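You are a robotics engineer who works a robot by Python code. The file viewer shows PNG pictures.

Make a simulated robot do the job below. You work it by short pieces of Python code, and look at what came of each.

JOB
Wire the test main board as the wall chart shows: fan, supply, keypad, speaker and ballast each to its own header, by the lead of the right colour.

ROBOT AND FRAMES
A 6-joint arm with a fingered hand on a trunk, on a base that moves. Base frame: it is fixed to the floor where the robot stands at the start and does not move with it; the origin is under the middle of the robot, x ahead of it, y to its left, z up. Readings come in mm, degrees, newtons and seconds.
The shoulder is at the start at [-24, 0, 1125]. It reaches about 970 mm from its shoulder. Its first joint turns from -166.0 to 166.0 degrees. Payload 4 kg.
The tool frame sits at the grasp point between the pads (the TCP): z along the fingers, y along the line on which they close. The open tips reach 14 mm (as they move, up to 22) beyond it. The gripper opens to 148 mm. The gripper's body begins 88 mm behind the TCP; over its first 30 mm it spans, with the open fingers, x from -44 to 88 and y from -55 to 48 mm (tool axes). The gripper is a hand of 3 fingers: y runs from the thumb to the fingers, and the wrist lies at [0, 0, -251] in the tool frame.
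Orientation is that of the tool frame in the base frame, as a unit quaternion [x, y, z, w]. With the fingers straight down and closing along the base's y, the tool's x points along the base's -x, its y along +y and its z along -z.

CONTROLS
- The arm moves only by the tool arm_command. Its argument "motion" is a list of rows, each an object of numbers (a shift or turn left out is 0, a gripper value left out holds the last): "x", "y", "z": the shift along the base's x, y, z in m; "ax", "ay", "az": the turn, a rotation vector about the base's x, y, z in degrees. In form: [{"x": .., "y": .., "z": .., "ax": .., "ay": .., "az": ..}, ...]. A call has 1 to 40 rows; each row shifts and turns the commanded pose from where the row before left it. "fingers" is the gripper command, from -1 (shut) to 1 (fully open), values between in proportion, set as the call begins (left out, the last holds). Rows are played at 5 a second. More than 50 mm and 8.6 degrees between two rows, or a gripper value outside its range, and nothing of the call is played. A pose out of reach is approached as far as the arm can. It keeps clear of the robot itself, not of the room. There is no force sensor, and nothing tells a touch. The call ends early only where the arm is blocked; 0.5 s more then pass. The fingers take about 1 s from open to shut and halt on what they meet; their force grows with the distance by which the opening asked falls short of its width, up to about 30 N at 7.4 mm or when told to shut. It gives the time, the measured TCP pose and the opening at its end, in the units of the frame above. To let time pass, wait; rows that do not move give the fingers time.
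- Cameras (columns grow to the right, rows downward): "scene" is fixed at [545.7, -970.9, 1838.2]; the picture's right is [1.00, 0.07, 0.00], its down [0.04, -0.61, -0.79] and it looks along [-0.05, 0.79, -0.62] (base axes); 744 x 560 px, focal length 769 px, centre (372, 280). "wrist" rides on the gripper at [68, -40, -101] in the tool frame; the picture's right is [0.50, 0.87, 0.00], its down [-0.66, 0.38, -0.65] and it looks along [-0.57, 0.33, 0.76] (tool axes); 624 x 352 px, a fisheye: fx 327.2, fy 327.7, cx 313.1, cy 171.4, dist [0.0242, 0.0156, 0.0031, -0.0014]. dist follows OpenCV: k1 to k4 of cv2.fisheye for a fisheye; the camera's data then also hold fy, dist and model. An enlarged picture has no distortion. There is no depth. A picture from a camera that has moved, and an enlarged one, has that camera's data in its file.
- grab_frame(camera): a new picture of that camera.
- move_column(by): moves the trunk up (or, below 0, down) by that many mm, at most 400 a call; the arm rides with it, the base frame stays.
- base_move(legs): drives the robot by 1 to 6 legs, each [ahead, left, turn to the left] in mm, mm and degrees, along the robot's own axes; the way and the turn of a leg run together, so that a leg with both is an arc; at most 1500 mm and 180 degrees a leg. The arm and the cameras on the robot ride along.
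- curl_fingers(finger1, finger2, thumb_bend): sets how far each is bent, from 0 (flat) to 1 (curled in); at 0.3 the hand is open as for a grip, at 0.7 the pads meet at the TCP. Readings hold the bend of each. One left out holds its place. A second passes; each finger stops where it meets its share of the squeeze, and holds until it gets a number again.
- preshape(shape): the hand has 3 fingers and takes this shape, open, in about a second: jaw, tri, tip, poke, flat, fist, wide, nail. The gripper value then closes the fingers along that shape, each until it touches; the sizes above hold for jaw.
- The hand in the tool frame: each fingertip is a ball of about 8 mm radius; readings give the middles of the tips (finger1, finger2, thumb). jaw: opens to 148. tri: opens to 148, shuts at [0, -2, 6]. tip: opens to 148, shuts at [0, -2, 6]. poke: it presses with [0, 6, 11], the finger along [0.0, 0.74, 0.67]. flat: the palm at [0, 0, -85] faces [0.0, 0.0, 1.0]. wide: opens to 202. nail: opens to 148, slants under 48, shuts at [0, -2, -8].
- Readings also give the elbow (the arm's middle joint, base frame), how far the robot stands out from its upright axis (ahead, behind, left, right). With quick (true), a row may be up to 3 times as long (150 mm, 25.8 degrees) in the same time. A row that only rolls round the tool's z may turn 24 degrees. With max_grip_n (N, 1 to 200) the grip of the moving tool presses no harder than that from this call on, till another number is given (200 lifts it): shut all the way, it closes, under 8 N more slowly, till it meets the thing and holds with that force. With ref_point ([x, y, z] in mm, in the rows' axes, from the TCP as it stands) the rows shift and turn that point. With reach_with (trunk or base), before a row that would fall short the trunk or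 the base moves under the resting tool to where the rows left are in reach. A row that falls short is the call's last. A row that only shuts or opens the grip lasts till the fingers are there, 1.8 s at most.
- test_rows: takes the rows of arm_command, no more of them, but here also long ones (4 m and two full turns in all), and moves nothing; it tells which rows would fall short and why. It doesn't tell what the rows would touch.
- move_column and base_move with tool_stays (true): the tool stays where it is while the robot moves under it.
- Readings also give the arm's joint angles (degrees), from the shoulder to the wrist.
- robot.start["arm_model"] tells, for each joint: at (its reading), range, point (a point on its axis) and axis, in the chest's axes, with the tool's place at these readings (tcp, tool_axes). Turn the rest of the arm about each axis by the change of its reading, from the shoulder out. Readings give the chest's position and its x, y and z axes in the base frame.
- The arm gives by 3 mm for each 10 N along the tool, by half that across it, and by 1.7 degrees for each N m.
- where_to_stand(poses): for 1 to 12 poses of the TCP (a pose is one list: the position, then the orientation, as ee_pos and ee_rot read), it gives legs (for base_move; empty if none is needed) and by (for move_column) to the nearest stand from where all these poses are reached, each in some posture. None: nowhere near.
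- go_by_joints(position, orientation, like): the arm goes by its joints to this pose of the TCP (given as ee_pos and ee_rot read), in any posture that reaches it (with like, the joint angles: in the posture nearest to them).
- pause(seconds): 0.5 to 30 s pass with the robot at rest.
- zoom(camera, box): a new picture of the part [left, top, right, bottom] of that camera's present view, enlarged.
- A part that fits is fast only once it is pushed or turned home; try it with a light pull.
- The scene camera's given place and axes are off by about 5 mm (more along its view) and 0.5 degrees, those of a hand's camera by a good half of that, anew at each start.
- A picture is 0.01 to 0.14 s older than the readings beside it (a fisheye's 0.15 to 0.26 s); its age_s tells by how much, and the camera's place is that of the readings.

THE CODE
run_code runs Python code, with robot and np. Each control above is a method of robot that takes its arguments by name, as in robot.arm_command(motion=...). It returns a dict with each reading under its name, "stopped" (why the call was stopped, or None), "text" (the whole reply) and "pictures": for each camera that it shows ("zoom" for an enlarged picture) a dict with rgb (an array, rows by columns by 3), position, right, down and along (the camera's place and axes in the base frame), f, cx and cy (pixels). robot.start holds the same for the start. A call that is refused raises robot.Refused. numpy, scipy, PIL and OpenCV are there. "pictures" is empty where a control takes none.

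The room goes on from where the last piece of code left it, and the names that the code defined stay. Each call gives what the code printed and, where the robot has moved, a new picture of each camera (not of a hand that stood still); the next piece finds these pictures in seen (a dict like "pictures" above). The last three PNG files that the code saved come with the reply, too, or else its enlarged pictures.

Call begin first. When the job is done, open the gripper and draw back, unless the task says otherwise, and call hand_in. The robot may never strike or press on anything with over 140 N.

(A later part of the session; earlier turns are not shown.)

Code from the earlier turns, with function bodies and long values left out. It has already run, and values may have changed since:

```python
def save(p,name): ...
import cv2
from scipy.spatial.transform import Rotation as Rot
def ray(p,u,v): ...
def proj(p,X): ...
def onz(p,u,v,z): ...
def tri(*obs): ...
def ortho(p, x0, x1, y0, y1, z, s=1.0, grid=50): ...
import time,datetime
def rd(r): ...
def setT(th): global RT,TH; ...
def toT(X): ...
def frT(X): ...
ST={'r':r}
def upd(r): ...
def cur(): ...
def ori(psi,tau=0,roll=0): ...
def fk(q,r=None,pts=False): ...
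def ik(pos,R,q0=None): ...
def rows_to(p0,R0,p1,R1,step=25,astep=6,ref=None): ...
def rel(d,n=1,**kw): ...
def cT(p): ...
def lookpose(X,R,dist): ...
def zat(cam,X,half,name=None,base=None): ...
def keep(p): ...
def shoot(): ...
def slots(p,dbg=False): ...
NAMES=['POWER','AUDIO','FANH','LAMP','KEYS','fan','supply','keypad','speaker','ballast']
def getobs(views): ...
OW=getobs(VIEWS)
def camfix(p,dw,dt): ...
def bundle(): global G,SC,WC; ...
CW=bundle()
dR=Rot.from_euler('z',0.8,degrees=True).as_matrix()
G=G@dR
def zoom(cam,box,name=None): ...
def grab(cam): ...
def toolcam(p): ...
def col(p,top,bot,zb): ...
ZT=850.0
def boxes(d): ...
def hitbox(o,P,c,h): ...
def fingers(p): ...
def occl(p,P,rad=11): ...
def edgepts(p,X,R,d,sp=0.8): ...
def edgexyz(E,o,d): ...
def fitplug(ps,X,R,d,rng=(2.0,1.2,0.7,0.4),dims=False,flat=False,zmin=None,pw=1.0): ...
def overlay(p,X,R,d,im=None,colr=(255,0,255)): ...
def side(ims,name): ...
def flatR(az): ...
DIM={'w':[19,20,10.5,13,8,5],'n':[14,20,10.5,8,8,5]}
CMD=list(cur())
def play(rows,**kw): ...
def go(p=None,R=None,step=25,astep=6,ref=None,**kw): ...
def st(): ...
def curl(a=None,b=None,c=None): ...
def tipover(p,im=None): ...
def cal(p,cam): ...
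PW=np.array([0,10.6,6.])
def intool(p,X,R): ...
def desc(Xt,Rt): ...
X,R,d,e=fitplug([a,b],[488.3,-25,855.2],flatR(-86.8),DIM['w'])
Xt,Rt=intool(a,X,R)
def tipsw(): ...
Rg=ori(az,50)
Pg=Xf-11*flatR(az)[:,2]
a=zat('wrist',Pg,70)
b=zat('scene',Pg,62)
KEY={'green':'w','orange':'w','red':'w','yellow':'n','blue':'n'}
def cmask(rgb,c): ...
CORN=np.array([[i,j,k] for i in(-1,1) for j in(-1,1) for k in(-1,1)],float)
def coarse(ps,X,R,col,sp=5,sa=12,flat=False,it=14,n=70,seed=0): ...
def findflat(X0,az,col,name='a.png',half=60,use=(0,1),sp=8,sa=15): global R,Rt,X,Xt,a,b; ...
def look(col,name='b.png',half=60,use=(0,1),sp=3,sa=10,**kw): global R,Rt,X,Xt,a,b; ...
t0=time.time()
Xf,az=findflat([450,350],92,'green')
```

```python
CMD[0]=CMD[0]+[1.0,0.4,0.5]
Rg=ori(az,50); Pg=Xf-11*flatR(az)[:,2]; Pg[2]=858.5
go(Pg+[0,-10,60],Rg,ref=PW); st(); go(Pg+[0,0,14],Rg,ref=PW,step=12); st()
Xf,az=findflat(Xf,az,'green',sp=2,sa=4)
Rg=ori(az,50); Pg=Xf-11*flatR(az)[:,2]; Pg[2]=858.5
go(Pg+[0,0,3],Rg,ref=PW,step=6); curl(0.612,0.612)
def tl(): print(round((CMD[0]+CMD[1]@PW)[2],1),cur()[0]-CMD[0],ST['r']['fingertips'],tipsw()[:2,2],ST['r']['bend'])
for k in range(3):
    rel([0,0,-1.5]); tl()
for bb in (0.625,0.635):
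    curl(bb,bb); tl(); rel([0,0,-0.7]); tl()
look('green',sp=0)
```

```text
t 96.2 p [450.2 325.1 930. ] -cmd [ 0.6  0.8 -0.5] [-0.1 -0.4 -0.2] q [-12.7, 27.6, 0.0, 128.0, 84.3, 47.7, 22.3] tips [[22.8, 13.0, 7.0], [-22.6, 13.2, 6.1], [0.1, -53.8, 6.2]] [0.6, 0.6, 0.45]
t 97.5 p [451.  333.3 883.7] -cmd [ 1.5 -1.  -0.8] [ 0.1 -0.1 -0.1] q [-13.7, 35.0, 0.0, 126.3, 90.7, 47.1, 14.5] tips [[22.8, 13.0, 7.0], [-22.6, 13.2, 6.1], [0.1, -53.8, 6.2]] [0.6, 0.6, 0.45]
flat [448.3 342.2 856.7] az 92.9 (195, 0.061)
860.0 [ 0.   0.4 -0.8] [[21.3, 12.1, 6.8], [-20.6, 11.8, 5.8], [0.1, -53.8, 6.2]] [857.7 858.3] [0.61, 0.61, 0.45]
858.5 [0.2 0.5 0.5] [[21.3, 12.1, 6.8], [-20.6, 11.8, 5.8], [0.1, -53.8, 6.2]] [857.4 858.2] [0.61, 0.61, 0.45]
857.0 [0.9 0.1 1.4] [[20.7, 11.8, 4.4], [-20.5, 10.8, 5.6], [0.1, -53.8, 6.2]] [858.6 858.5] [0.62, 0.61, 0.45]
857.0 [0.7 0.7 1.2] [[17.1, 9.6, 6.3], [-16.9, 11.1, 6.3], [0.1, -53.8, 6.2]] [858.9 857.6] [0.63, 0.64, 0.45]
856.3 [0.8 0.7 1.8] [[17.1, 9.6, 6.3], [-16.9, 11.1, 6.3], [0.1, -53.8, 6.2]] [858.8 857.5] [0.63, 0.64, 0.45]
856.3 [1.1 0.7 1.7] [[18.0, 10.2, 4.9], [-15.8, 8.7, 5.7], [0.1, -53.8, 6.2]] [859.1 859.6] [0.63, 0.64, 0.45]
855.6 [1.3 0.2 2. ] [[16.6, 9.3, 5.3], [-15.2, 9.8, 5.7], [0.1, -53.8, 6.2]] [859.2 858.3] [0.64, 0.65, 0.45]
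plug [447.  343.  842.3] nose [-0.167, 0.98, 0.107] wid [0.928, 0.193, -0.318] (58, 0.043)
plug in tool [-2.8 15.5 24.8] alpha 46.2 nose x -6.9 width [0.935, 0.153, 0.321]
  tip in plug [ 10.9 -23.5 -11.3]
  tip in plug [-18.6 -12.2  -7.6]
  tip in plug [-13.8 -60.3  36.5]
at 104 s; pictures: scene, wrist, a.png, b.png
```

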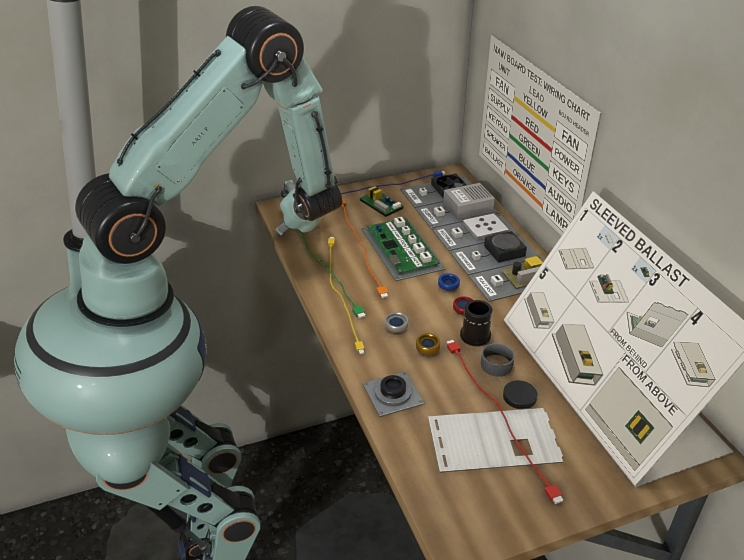

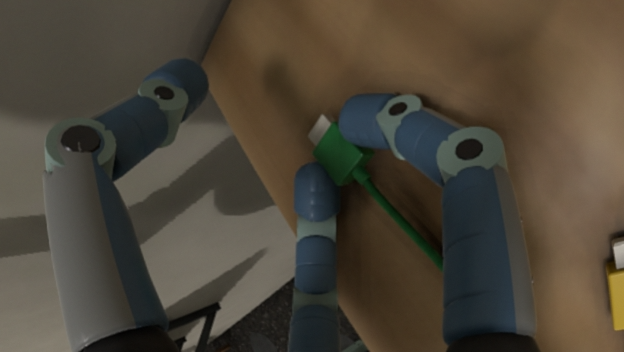

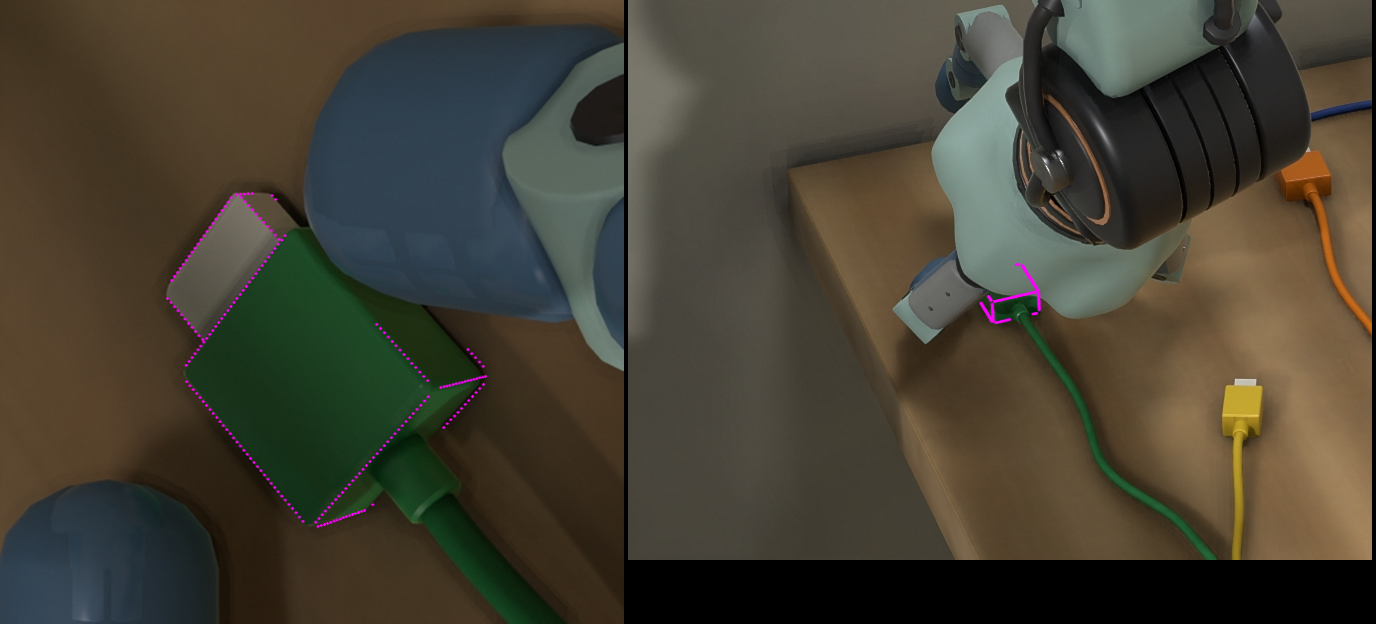

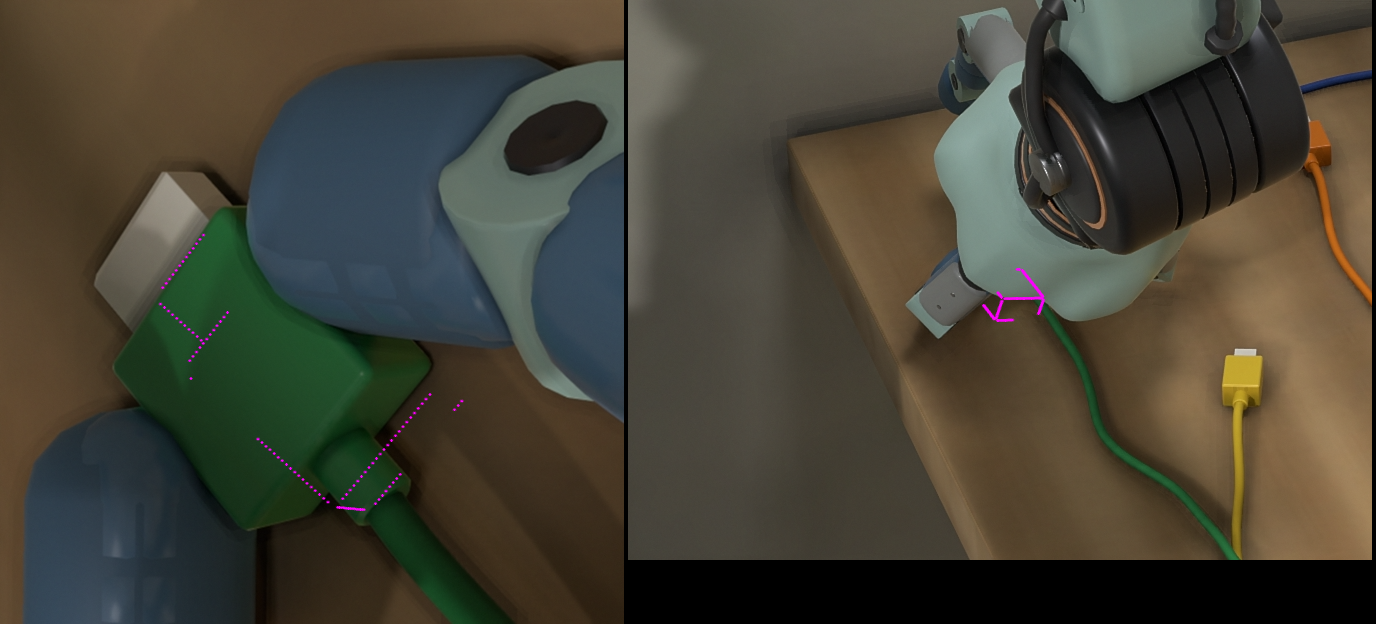

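```python
Xt,Rt=intool(a,np.array([448.5,342.5,855.2]),flatR(92.9))
look('green','a.png',use=(0,),sp=2,sa=4)
rel([0,0,20],5); tl()
look('green',use=(0,),sp=2,sa=8)
```

```text
plug [450.4 342.3 855.8] nose [-0.07, 0.997, 0.045] wid [0.998, 0.07, 0.01] (99, 0.047)
plug in tool [ 0.6  5.7 15.6] alpha 42.5 nose x -1.3 width [1.0, -0.018, 0.014]
  tip in plug [ 15.8  -4.2 -10.3]
  tip in plug [-16.   -3.7  -9.7]
  tip in plug [  0.4 -50.2  33.3]
875.6 [-0.1  1.  -0.4] [[17.7, 10.6, 6.6], [-18.7, 10.9, 5.8], [0.1, -53.8, 6.2]] [874.9 875.1] [0.63, 0.62, 0.45]
plug [448.4 341.4 857.7] nose [0.134, 0.937, 0.324] wid [0.881, -0.262, 0.395] (58, 0.021)
plug in tool [ 0.  18.1 25.1] alpha 59.2 nose x 10.4 width [0.867, -0.104, -0.487]
  tip in plug [25.1 -9.   0.3]
  tip in plug [ -6.1 -26.3  -7. ]
  tip in plug [ 16.8 -51.2  51.3]
at 106 s; pictures: scene, wrist, a.png, b.png
```

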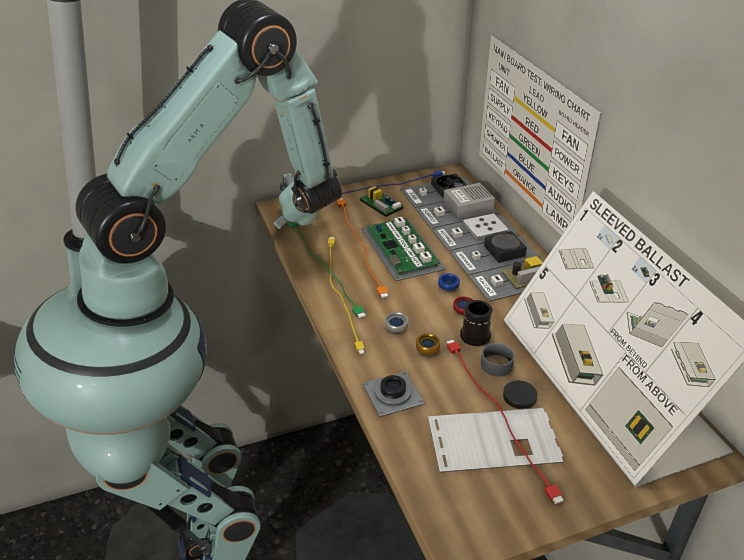

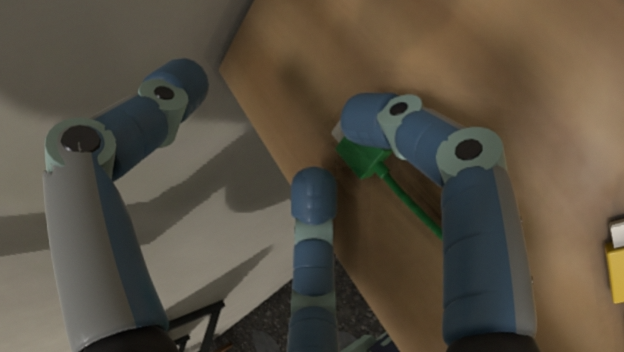

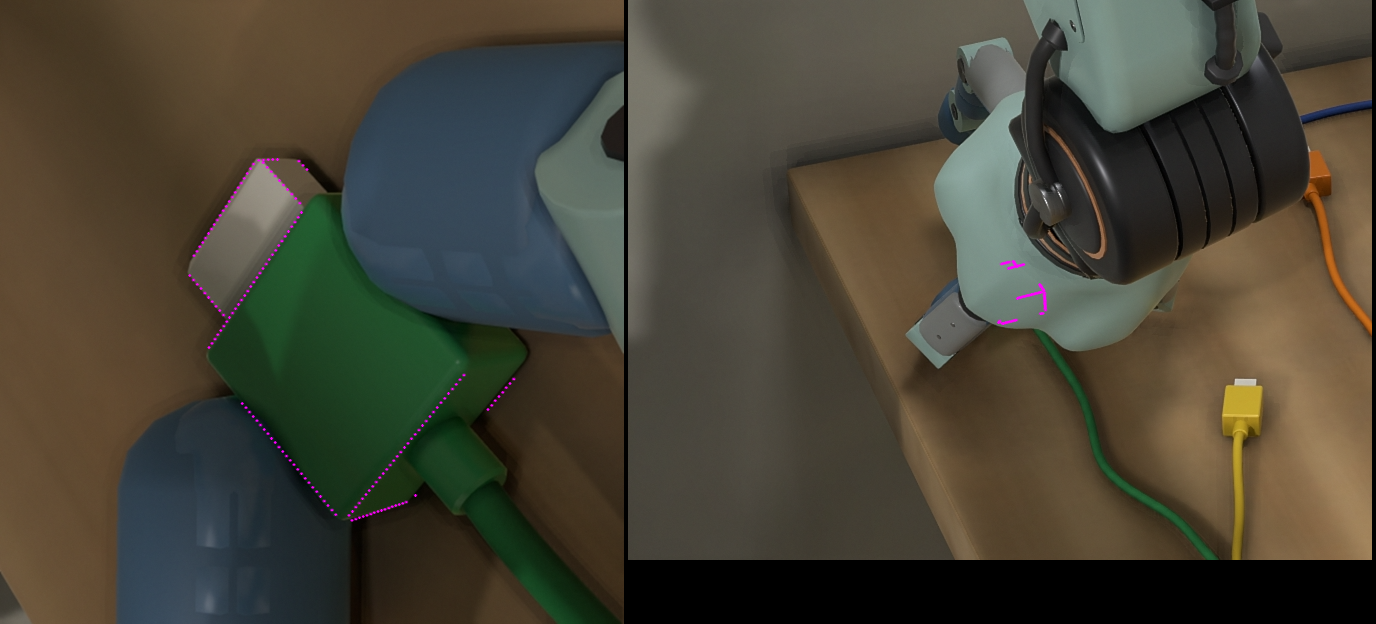

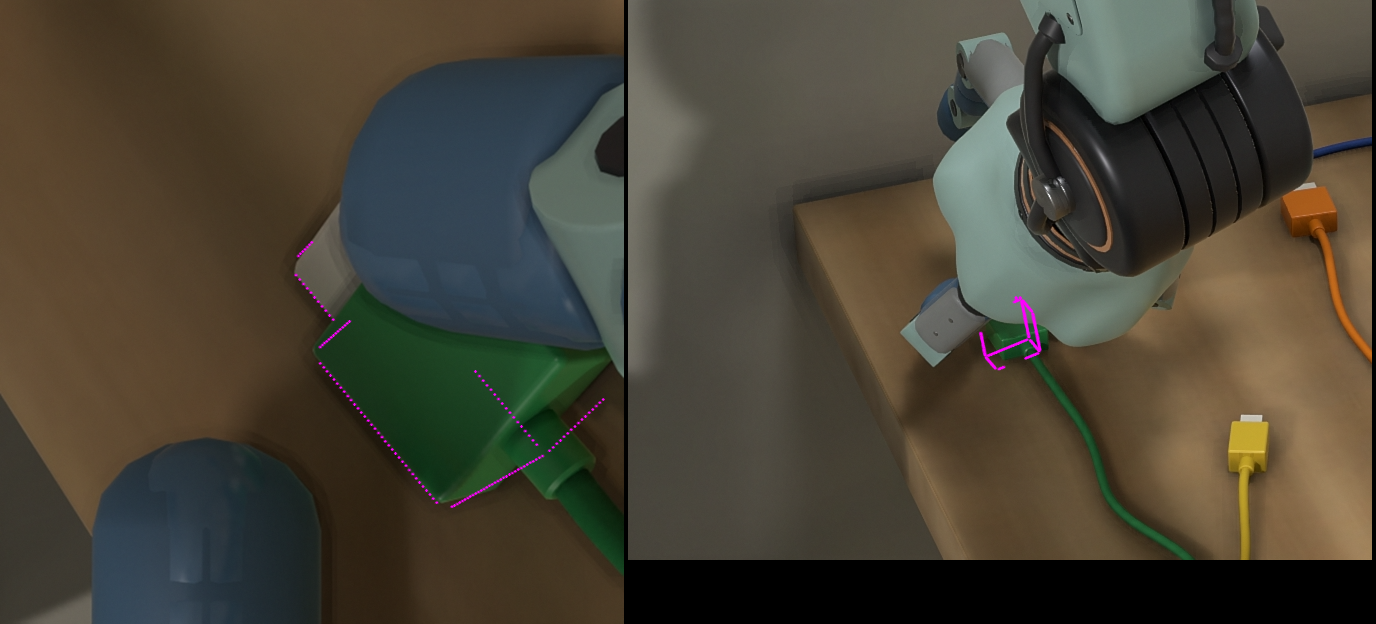

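```python
curl(0.6,0.6)
go(Pg+[0,0,3],Rg,ref=PW,step=6); curl(0.612,0.612)
rel([0,0,-4.5],2); tl()
for bb in (0.64,0.66):
    curl(bb,bb); tl(); rel([0,0,-0.8]); tl()
Xt,Rt=intool(grab('wrist'),np.array([449.5,342.5,855.2]),flatR(92.9))
look('green','a.png',use=(0,),sp=2,sa=4)
rel([0,0,5],3); tl()
rel([0,0,10],3); tl()
look('green',use=(0,),sp=2,sa=8)
```

```text
857.0 [-0.1  0.3  1.8] [[20.9, 10.4, 5.0], [-21.0, 11.9, 5.1], [0.1, -53.8, 6.2]] [859.7 858.3] [0.62, 0.62, 0.45]
857.0 [-0.1  0.7  1.9] [[16.1, 12.6, 3.8], [-20.8, 13.1, 3.9], [0.1, -53.8, 6.2]] [858.9 858.3] [0.64, 0.62, 0.45]
856.2 [-0.2  0.5  2.1] [[18.4, 11.4, 2.7], [-20.6, 12.3, 2.7], [0.1, -53.8, 6.2]] [859.9 859.1] [0.64, 0.63, 0.45]
856.2 [1.  1.  3.3] [[16.1, 9.4, 8.0], [-13.9, 8.1, 6.9], [0.1, -53.8, 6.2]] [859.2 860.8] [0.64, 0.65, 0.45]
855.4 [-0.3  1.5  2.9] [[16.7, 9.7, 7.2], [-14.1, 10.2, 7.4], [0.1, -53.8, 6.2]] [858.3 857.7] [0.64, 0.65, 0.45]
plug [448.6 347.4 854.9] nose [-0.071, 0.996, 0.058] wid [0.997, 0.071, 0.006] (97, 0.034)
plug in tool [ 0.3  3.8 19.8] alpha 43.2 nose x -1.2 width [1.0, -0.015, 0.015]
  tip in plug [ 16.1  -4.3 -13.5]
  tip in plug [-14.7  -3.9 -13.1]
  tip in plug [  0.4 -51.3  29.5]
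860.4 [-0.5  0.9  2.9] [[15.7, 14.6, 8.2], [-13.8, 14.4, 6.3], [0.1, -53.8, 6.2]] [858.9 860.2] [0.63, 0.63, 0.45]
870.4 [1.1 0.3 0.6] [[14.2, -4.1, 2.5], [-15.7, -3.0, 2.9], [0.1, -53.8, 6.2]] [884.6 883.4] [0.7, 0.69, 0.45]
plug [450.7 340.4 859.3] nose [-0.059, 0.997, -0.044] wid [0.996, 0.062, 0.07] (51, 0.079)
plug in tool [ 2.  13.4 20.1] alpha 37.6 nose x -0.5 width [0.998, -0.061, -0.035]
  tip in plug [ 13.9 -23.6  -3.4]
  tip in plug [-16.  -24.6  -3.5]
  tip in plug [  2.7 -61.7  30. ]
at 116 s; pictures: scene, wrist, a.png, b.png
```

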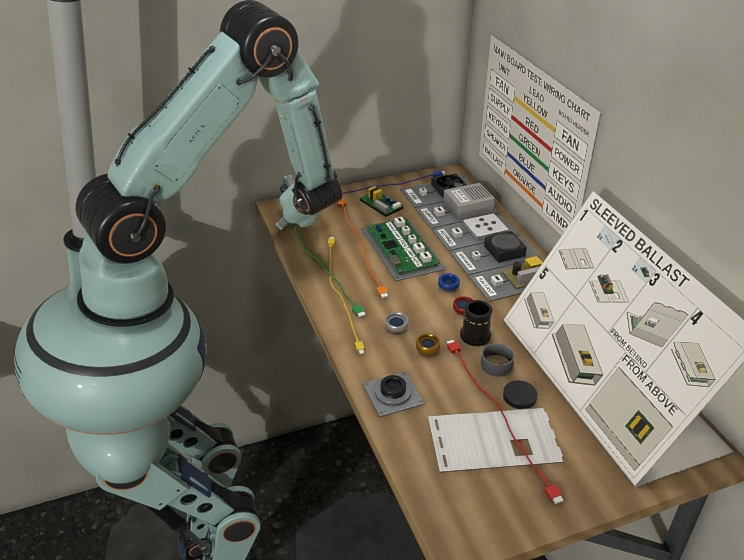

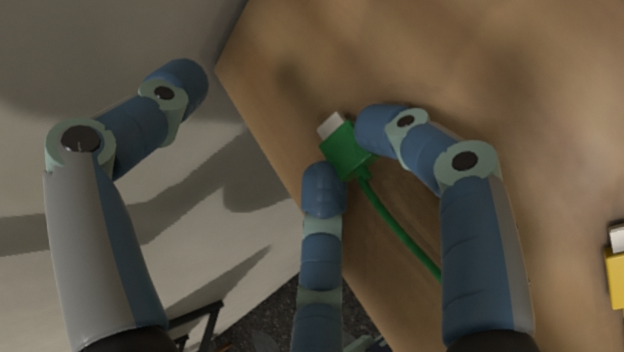

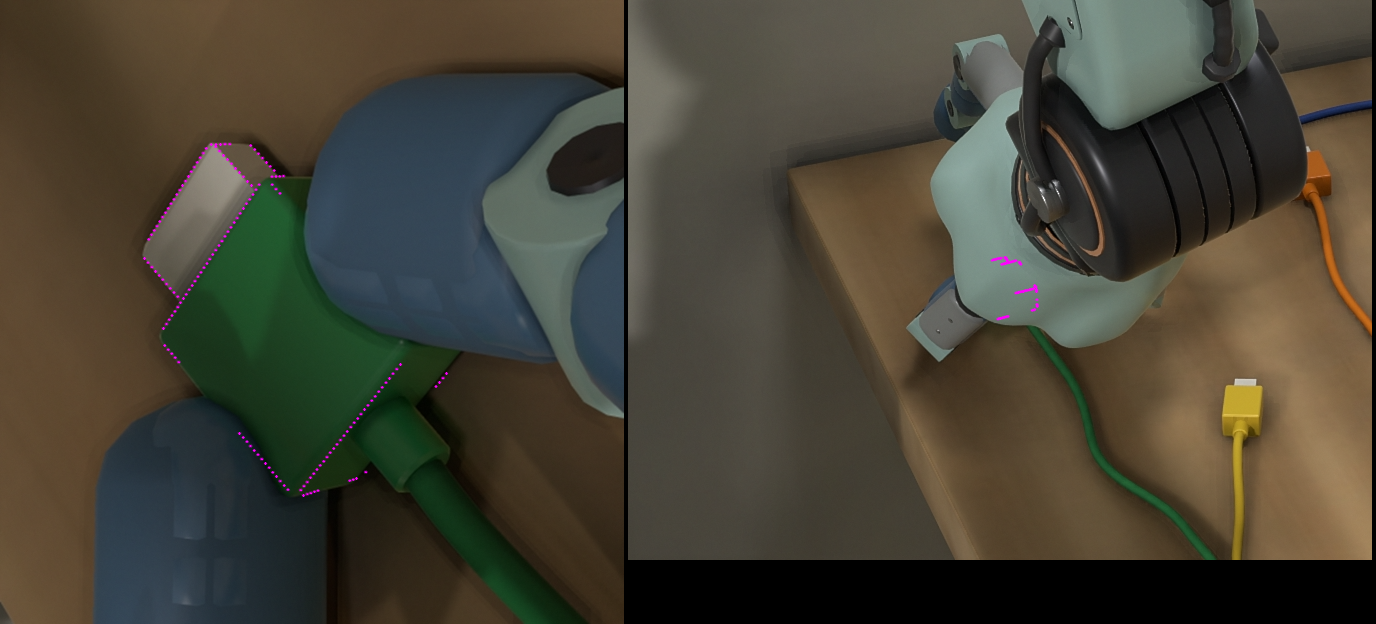

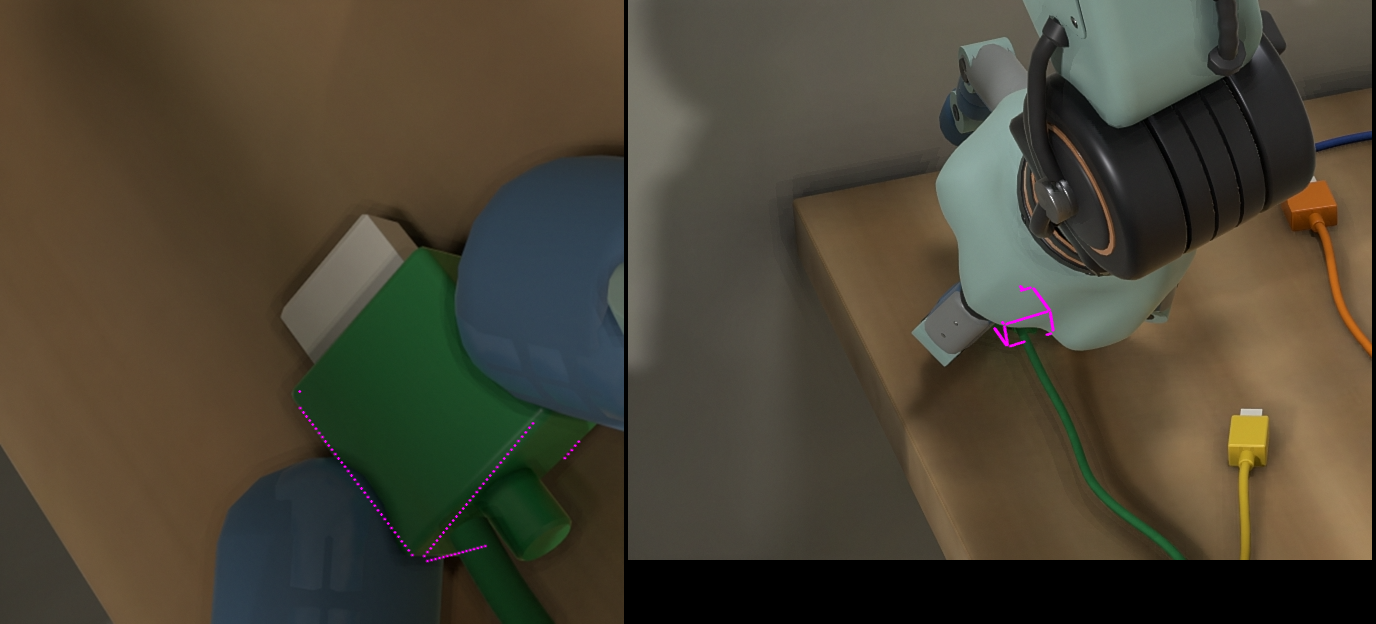

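```python
for k in range(4):
    upd(robot.pause(seconds=0.5)); tl()
a=zoom('wrist',[260,60,420,220]); b=zat('scene',X,62); side([tipover(a),tipover(b)],'a.png')
```

```text
870.4 [1.1 0.6 0.6] [[15.8, 18.0, 9.1], [-14.2, 10.0, 6.5], [0.1, -53.8, 6.2]] [863.4 871.1] [0.61, 0.65, 0.45]
870.4 [1.1 0.6 0.6] [[15.8, 18.0, 9.1], [-14.2, 10.0, 6.5], [0.1, -53.8, 6.2]] [863.4 871.1] [0.61, 0.65, 0.45]
870.4 [1.1 0.6 0.6] [[15.8, 18.0, 9.1], [-14.2, 10.0, 6.5], [0.1, -53.8, 6.2]] [863.4 871.1] [0.61, 0.65, 0.45]
870.4 [1.1 0.6 0.6] [[15.8, 18.0, 9.1], [-14.2, 10.0, 6.5], [0.1, -53.8, 6.2]] [863.4 871.1] [0.61, 0.65, 0.45]
at 119 s; pictures: scene, wrist, a.png
```

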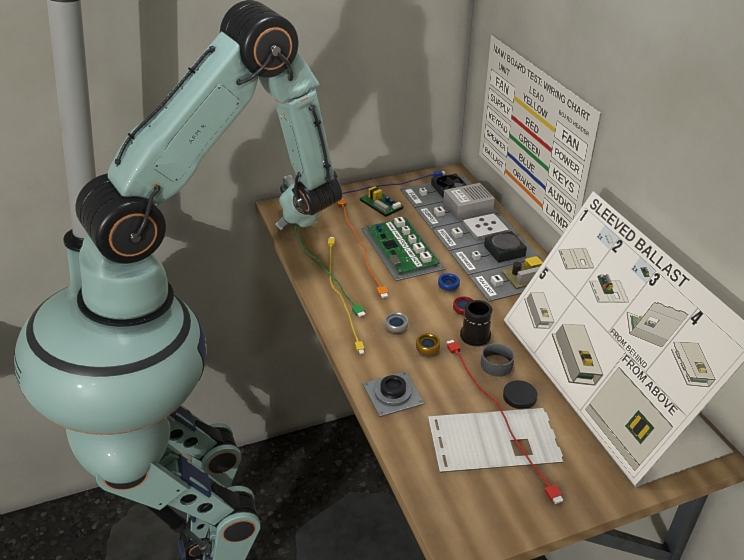

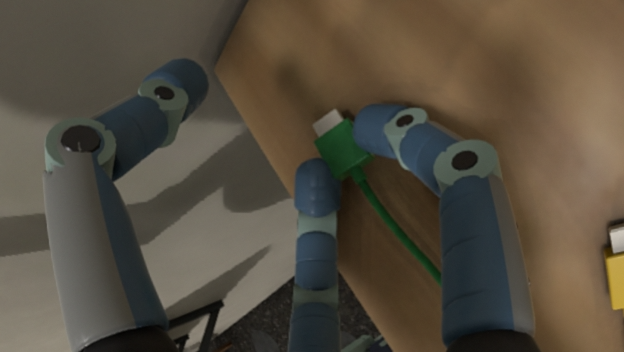

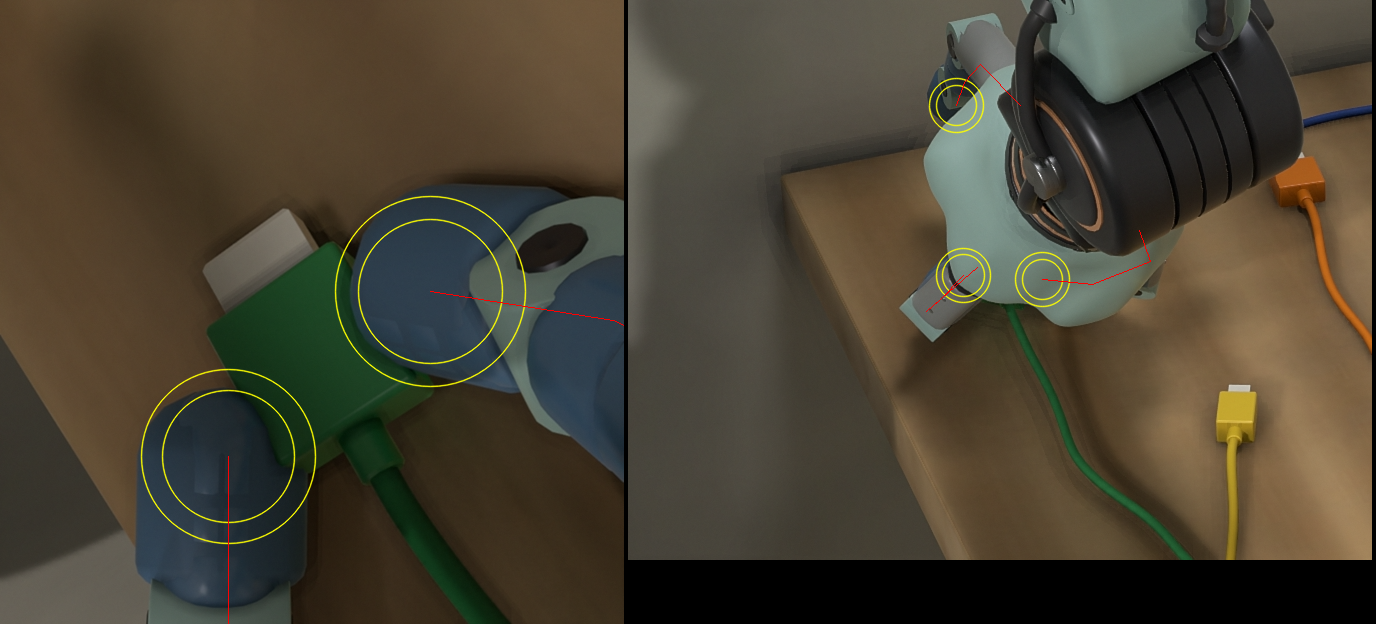

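```python
for k in range(4):
    rel([0,0,6],2); tl()
upd(robot.pause(seconds=1)); tl()
a=zoom('wrist',[260,60,420,220]); b=zat('scene',X+[0,0,30],62); side([tipover(a),tipover(b)],'a.png')
```

```text
876.4 [ 1.2 -0.3  0.2] [[15.8, 18.0, 9.1], [-14.2, 10.0, 6.5], [0.1, -53.8, 6.2]] [869.  876.7] [0.61, 0.65, 0.45]
882.4 [ 1.  -0.5 -0.1] [[15.8, 18.0, 9.1], [-14.2, 10.0, 6.5], [0.1, -53.8, 6.2]] [874.7 882.4] [0.61, 0.65, 0.45]
888.4 [0.2 1.  0.6] [[15.8, 18.0, 9.1], [-14.2, 10.0, 6.5], [0.1, -53.8, 6.2]] [881.4 889.1] [0.61, 0.65, 0.45]
894.4 [2.  0.2 0.5] [[15.8, 18.0, 9.1], [-14.2, 10.0, 6.5], [0.1, -53.8, 6.2]] [887.3 895. ] [0.61, 0.65, 0.45]
894.4 [2.  0.2 0.2] [[15.8, 18.0, 9.1], [-14.2, 10.0, 6.5], [0.1, -53.8, 6.2]] [887.  894.7] [0.61, 0.65, 0.45]
at 122 s; pictures: scene, wrist, a.png
```

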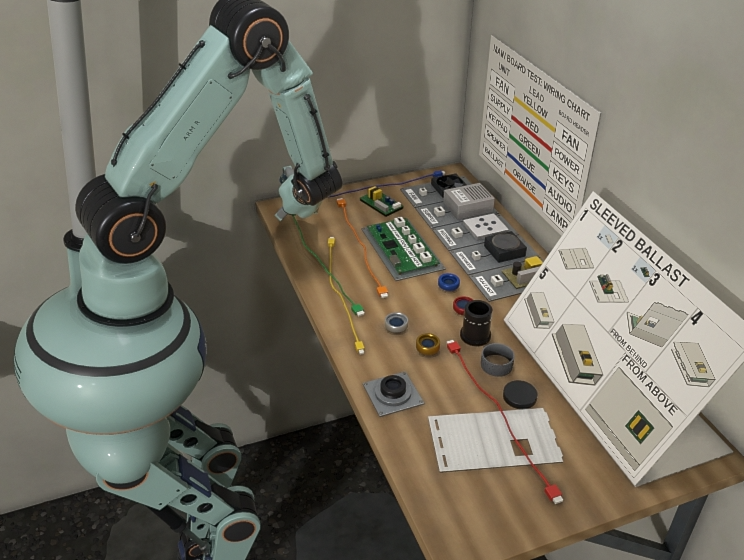

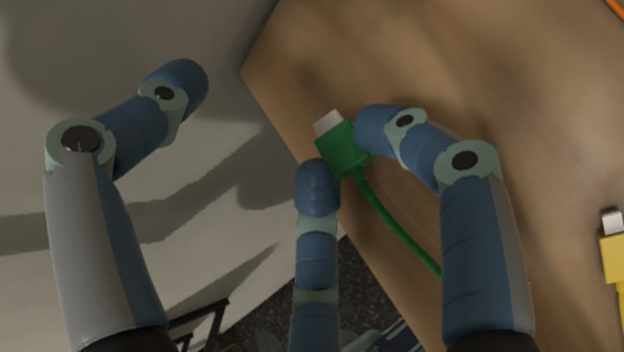

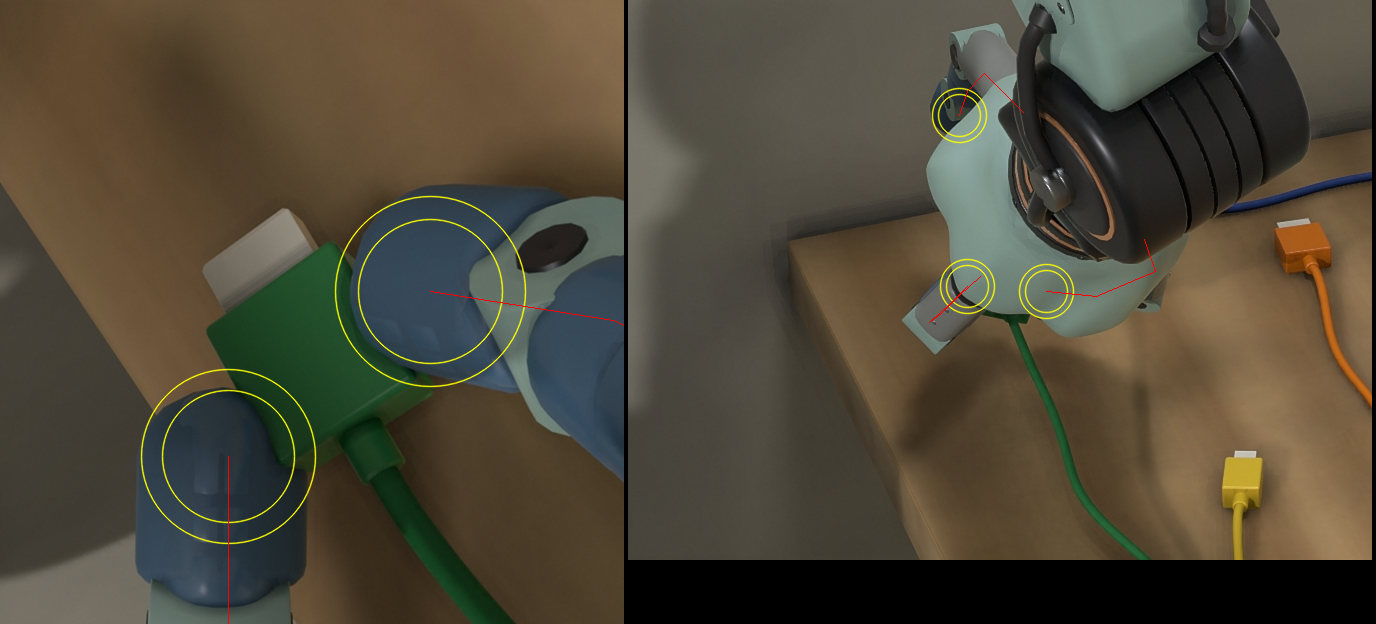

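```python
go([470,280,940],ori(110,25),ref=PW); tl()
go([520,200,950],ori(180,0),ref=PW); tl(); st()
Xt=np.array([2,6,20.]); Rt=Rot.from_euler('z',15,degrees=True).as_matrix()@Rot.from_euler('x',38,degrees=True).as_matrix()
look('green',sp=4,sa=14)
```

```text
940.0 [0.6 0.8 0.7] [[15.8, 18.0, 9.1], [-14.2, 10.0, 6.5], [0.1, -53.8, 6.2]] [934.8 940.5] [0.61, 0.65, 0.45]
950.0 [ 0.1  0.  -0.2] [[15.8, 18.0, 9.1], [-14.4, 10.5, 5.8], [0.1, -53.8, 6.2]] [946.8 950.1] [0.61, 0.65, 0.45]
t 126.9 p [509.5 200.  955.8] -cmd [ 0.1  0.  -0.2] [-0.1 -0.5  0. ] q [-20.4, 18.6, 0.0, 114.1, -4.6, 39.9, 23.5] tips [[15.8, 18.0, 9.1], [-14.4, 10.5, 5.8], [0.1, -53.8, 6.2]] [0.61, 0.65, 0.45]
plug [517.6 201.1 935.3] nose [-0.662, 0.146, -0.735] wid [0.43, 0.877, -0.213] (150, 0.09)
plug in tool [ 0.9  7.7 20.9] alpha 42.3 nose x 8.4 width [0.878, 0.428, 0.214]
  tip in plug [ 15.   -8.2 -13.3]
  tip in plug [-15.4  -1.1 -15.2]
  tip in plug [-30.2 -46.8  30.1]
at 127 s; pictures: scene, wrist, b.png
```

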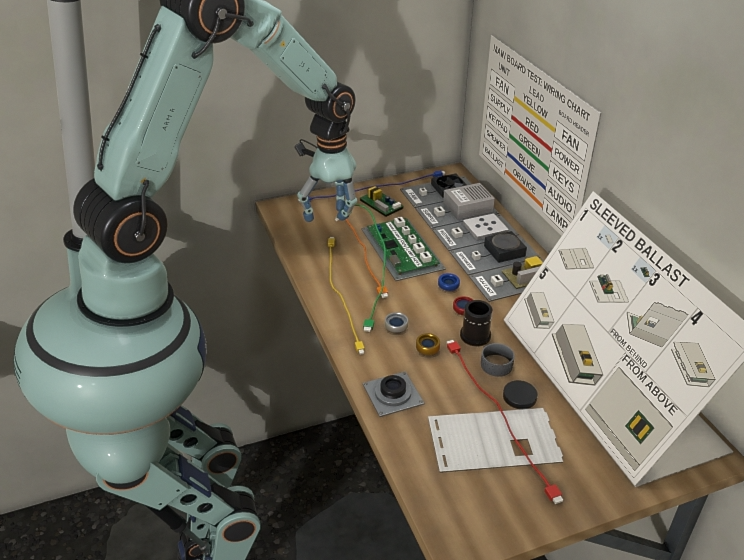

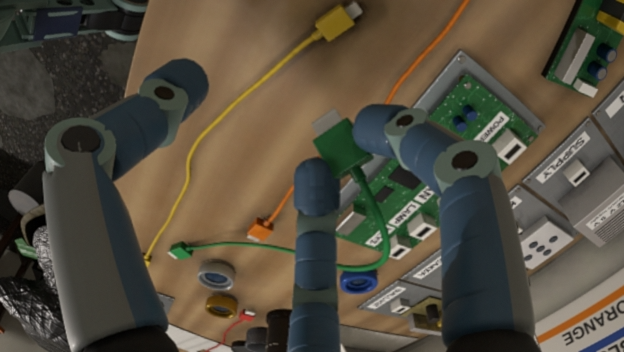

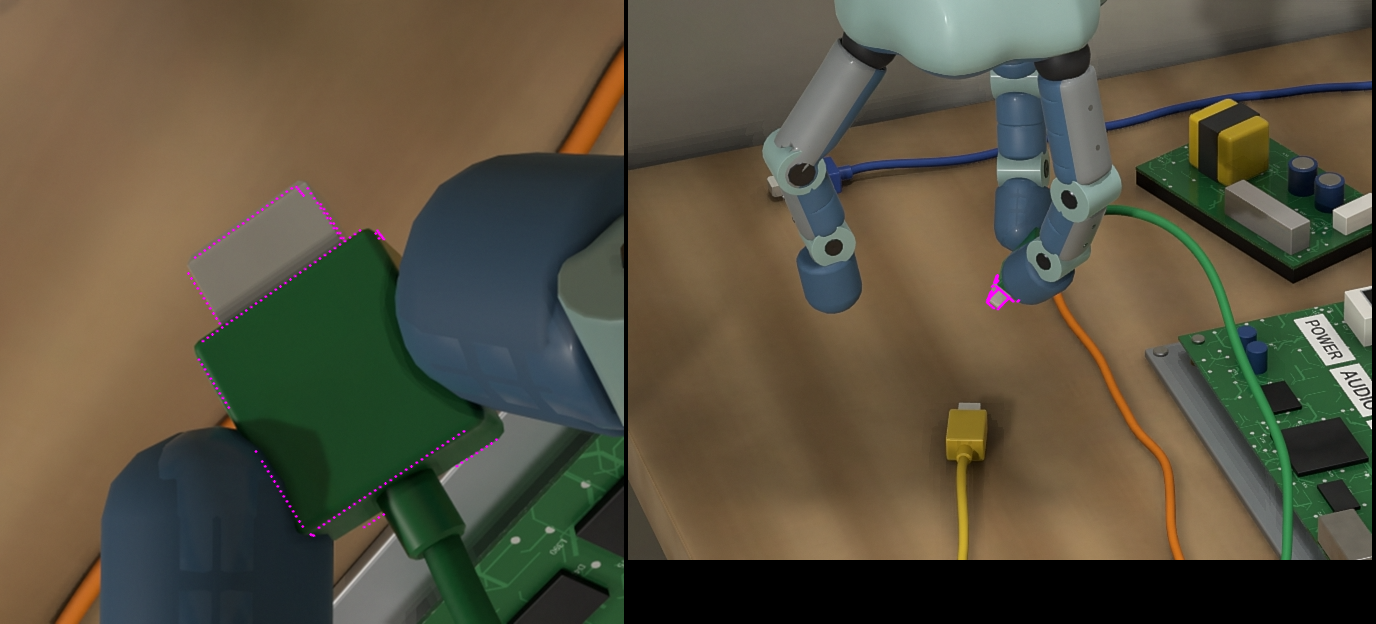

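```python
for c in (0.62,0.75,0.9,1.0):
    curl(None,None,c); tl()
look('green',sp=2,sa=6)
side([tipover(a),tipover(b)],'a.png')
```

```text
950.0 [ 0.3  0.1 -0.4] [[15.8, 18.0, 9.1], [-14.4, 10.5, 5.8], [0.2, -22.6, 6.2]] [946.6 949.9] [0.61, 0.65, 0.62]
950.0 [ 0.3  0.1 -0.3] [[15.8, 18.0, 9.1], [-14.4, 10.5, 5.8], [0.1, 0.6, 1.3]] [946.7 950. ] [0.61, 0.65, 0.74]
950.0 [ 0.3  0.1 -0.3] [[15.8, 18.0, 9.1], [-14.4, 10.5, 5.8], [-0.2, 20.7, -20.8]] [946.7 950. ] [0.61, 0.65, 0.96]
950.0 [ 0.3  0.1 -0.3] [[15.8, 18.0, 9.1], [-14.4, 10.5, 5.8], [0.2, 27.8, -40.2]] [946.7 950. ] [0.61, 0.65, 1.0]
plug [517.7 201.2 935.5] nose [-0.656, 0.138, -0.742] wid [0.418, 0.885, -0.205] (150, 0.085)
plug in tool [ 1.   7.8 20.7] alpha 41.8 nose x 7.9 width [0.886, 0.416, 0.206]
  tip in plug [ 15.   -7.6 -13.3]
  tip in plug [-15.5  -1.1 -15. ]
  tip in plug [ -4.9 -26.2 -58.3]
at 131 s; pictures: scene, wrist, b.png, a.png
```

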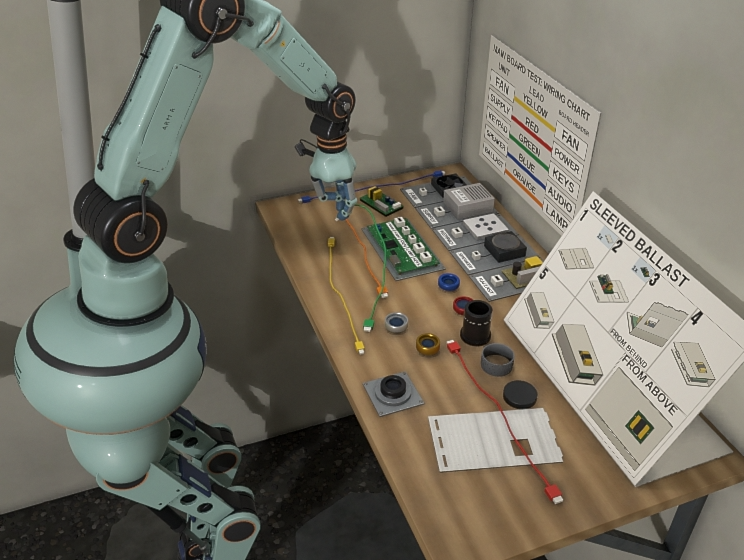

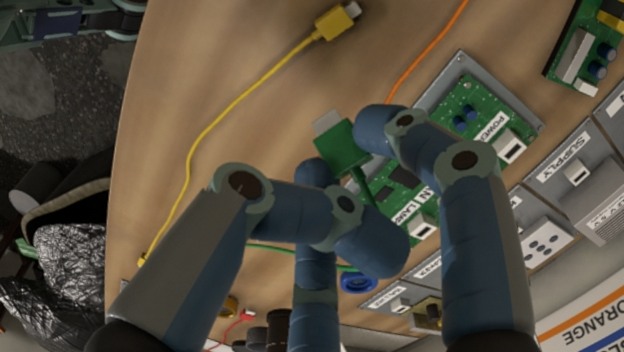

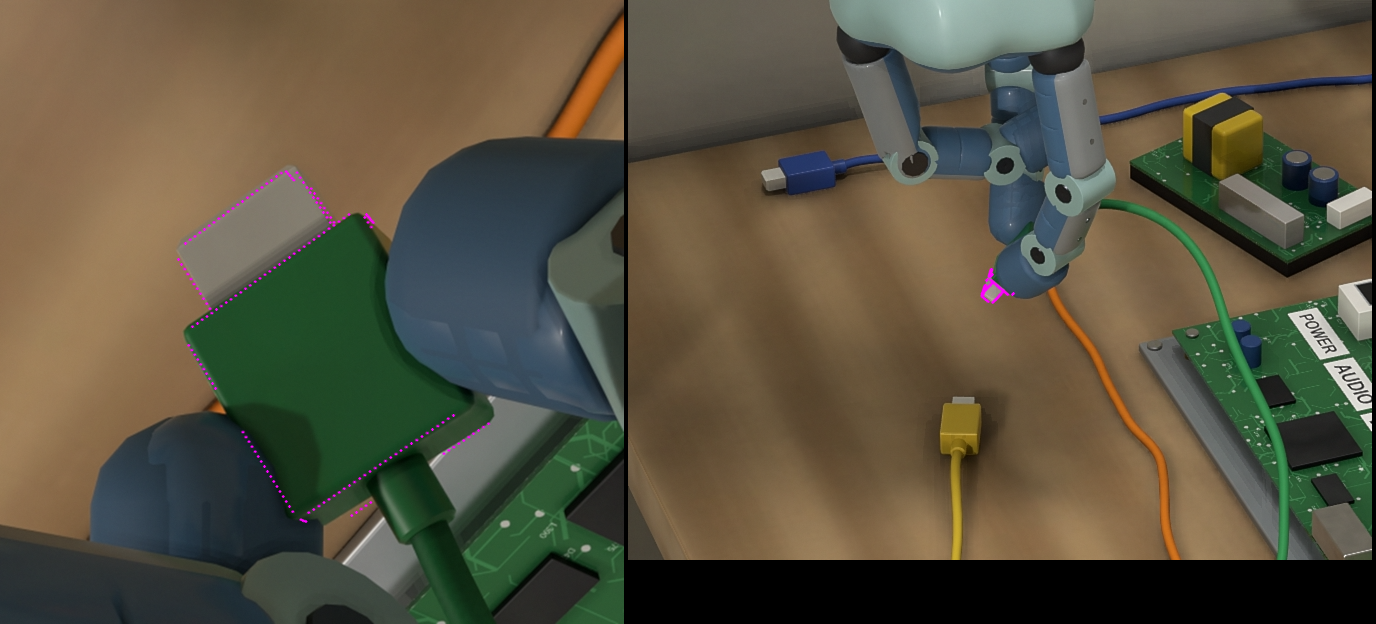

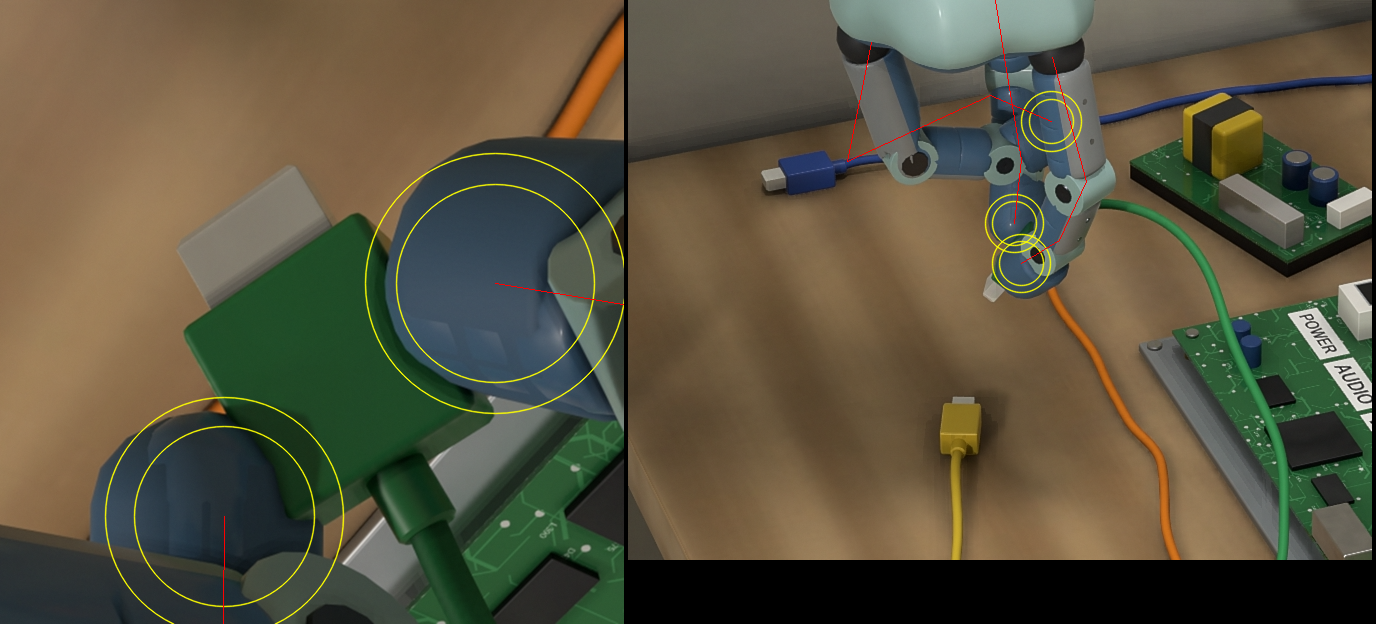

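```python
def rotv(p):
    q=dict(p)
    for k in('position','right','down','along'): q[k]=p[k]@dR
    return q
ims=[]
for j in (0,1,4,6,8):
    best=max([o for o in OW if o[1]==j],key=lambda o:len(o[3])); p=rotv(CW[best[0]])
    im=ortho(p,G[j,0]-15,G[j,0]+15,G[j,1]-15,G[j,1]+15,G[j,2],10,grid=0)
    for k in range(0,301,50): cv2.line(im,(k,0),(k,8),(255,0,0),1); cv2.line(im,(0,k),(8,k),(255,0,0),1)
    ims.append(im)
side(ims,'a.png')
```

```text
at 131 s; pictures: a.png
```

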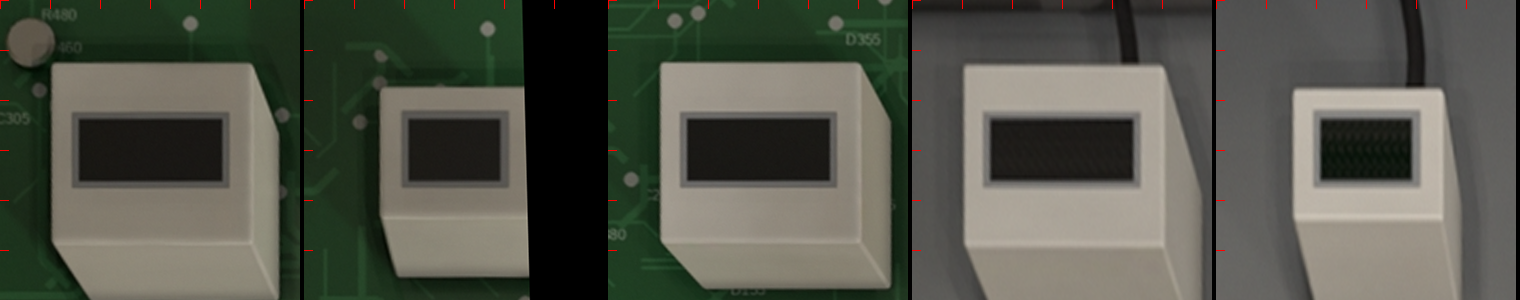

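```python
RPL=np.array([[0,1,0],[1,0,0],[0,0,-1.]]).T   # plug upright: x->+L, y->+D, z->down
RPL=np.stack([[0,1,0],[1,0,0],[0,0,-1.]],1); print(np.linalg.det(RPL))
def handpts(tips=None):
    tips=ST['r']['fingertips'] if tips is None else tips; P=[]
    for i,(t,az) in enumerate(zip(tips,(30,150,-90))):
        e=np.array([np.cos(np.radians(az)),np.sin(np.radians(az)),0]); t=np.array(t); r=t@e
        k=np.clip((r-23)/59,-0.3,1); j1=t+e*(16-21*k)+[0,0,-17-6*k]; j2=e*(51.5+15*k)+[0,0,-42-6*k]; j3=e*38+[0,0,-85]
        if t[2]<-15: j1=-e*5+[0,0,-27]; j2=e*28+[0,0,-34]
        for n,(a_,b_) in enumerate(((t,j1),(j1,j2),(j2,j3))):
            for s in (0,.33,.67): P.append((f'f{i+1}.{n}',a_+(b_-a_)*s,9.3 if n==0 and s==0 else 10.8))
        P.append((f'palm{i+1}',e*38+[0,0,-98],18))
    P+=[('palm',np.array([0,0,-130.]),48),('cam',np.array([76,-44,-110.]),20),('fl',np.array([0,0,-185.]),42),('wr',np.array([0,0,-251.]),65)]
    return P
ENV={'table':(386,930,-560,462,850),'pcb':(603,698,62,250,862),'usb':(598,618,80,110,875),'caps':(615,632,210,240,875),'hdrs':(663,682,72,238,877.5),'plates':(742,915,-78,390,853),
'supply':(813,902,213,287,889),'speaker':(823,892,30,92,885),'keypad':(817,902,118,192,865),'fan':(823,890,312,378,874),'ballast':(813,900,-62,-4,885),
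'bring':(666,714,-14,34,866),'rring':(660,708,-100,-52,866),'tube':(640,698,-190,-132,928),'lpcb':(632,716,288,402,886),'silver':(514,562,-100,-52,866),'gold':(546,596,-178,-128,868),'mount':(420,505,-288,-200,885),
'wallL':(0,1000,462,600,3000),'wallB':(930,1100,-600,600,3000),'sign':(742,930,-560,-135,1130)}
for j in range(5,10): ENV['s'+NAMES[j]]=(774,792,G[j,1]-10,G[j,1]+10,868)
def clear(p,R,tips=None,n=5,env=None):
    out={}
    for nm,c,r in handpts(tips):
        X_=p+R@c
        for k,(x0,x1,y0,y1,z) in (env or ENV).items():
            d=np.linalg.norm([max(x0-X_[0],0,X_[0]-x1),max(y0-X_[1],0,X_[1]-y1),max(X_[2]-z,0)])-r
            if (nm,k) not in out or d<out[nm,k]: out[nm,k]=d
    return [(k[0],k[1],round(float(v),1)) for k,v in sorted(out.items(),key=lambda t:t[1])[:n]]
def plugpose(Xw,Rw=None):
    Rw=RPL if Rw is None else Rw; Rh=Rw@Rt.T; return np.array(Xw,float)-Rh@Xt,Rh
p,Rh=plugpose([430,210,858]); print(Rh[:,2].round(2).tolist(),ik(p,Rh),clear(p,Rh))
p,Rh=plugpose(G[7]); print(ik(p,Rh),clear(p,Rh))
p,Rh=plugpose(G[4]); print(ik(p,Rh),clear(p,Rh))
p,Rh=plugpose(G[9]); print(ik(p,Rh),clear(p,Rh))
```

```text
1.0
[0.64, 0.21, -0.74] (array([-29.6,  32. ,   0. , 159.4,  11.9, -60.8, -11.8]), False) [('f1.0', 'table', 12.0), ('f2.0', 'table', 13.7), ('f3.2', 'table', 17.4), ('f3.1', 'table', 20.0), ('f1.1', 'table', 26.4)]
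(array([ -5. ,  41.9,   0. ,  99.4, -39. , -13.3,  16.2]), np.True_) [('f1.0', 'skeypad', 4.8), ('f2.0', 'skeypad', 6.5), ('f1.0', 'plates', 18.8), ('f2.0', 'plates', 20.5), ('f1.0', 'table', 21.8)]
(array([  3.8,  31.9,   0. , 122.7, -34.9, -26.7,   4. ]), np.True_) [('f1.0', 'hdrs', 3.9), ('f2.0', 'hdrs', 6.3), ('f1.0', 'pcb', 19.4), ('f1.1', 'hdrs', 20.0), ('f3.2', 'usb', 20.1)]
(array([ 15.2,  43.9,   0. ,  95.1, -80.3, -23.6,  43.1]), np.True_) [('f1.0', 'sballast', 4.8), ('f2.0', 'sballast', 6.5), ('f3.2', 'rring', 15.0), ('f1.0', 'plates', 18.8), ('f2.0', 'ballast', 20.1)]
at 131 s; pictures: none, as the robot has not moved
```

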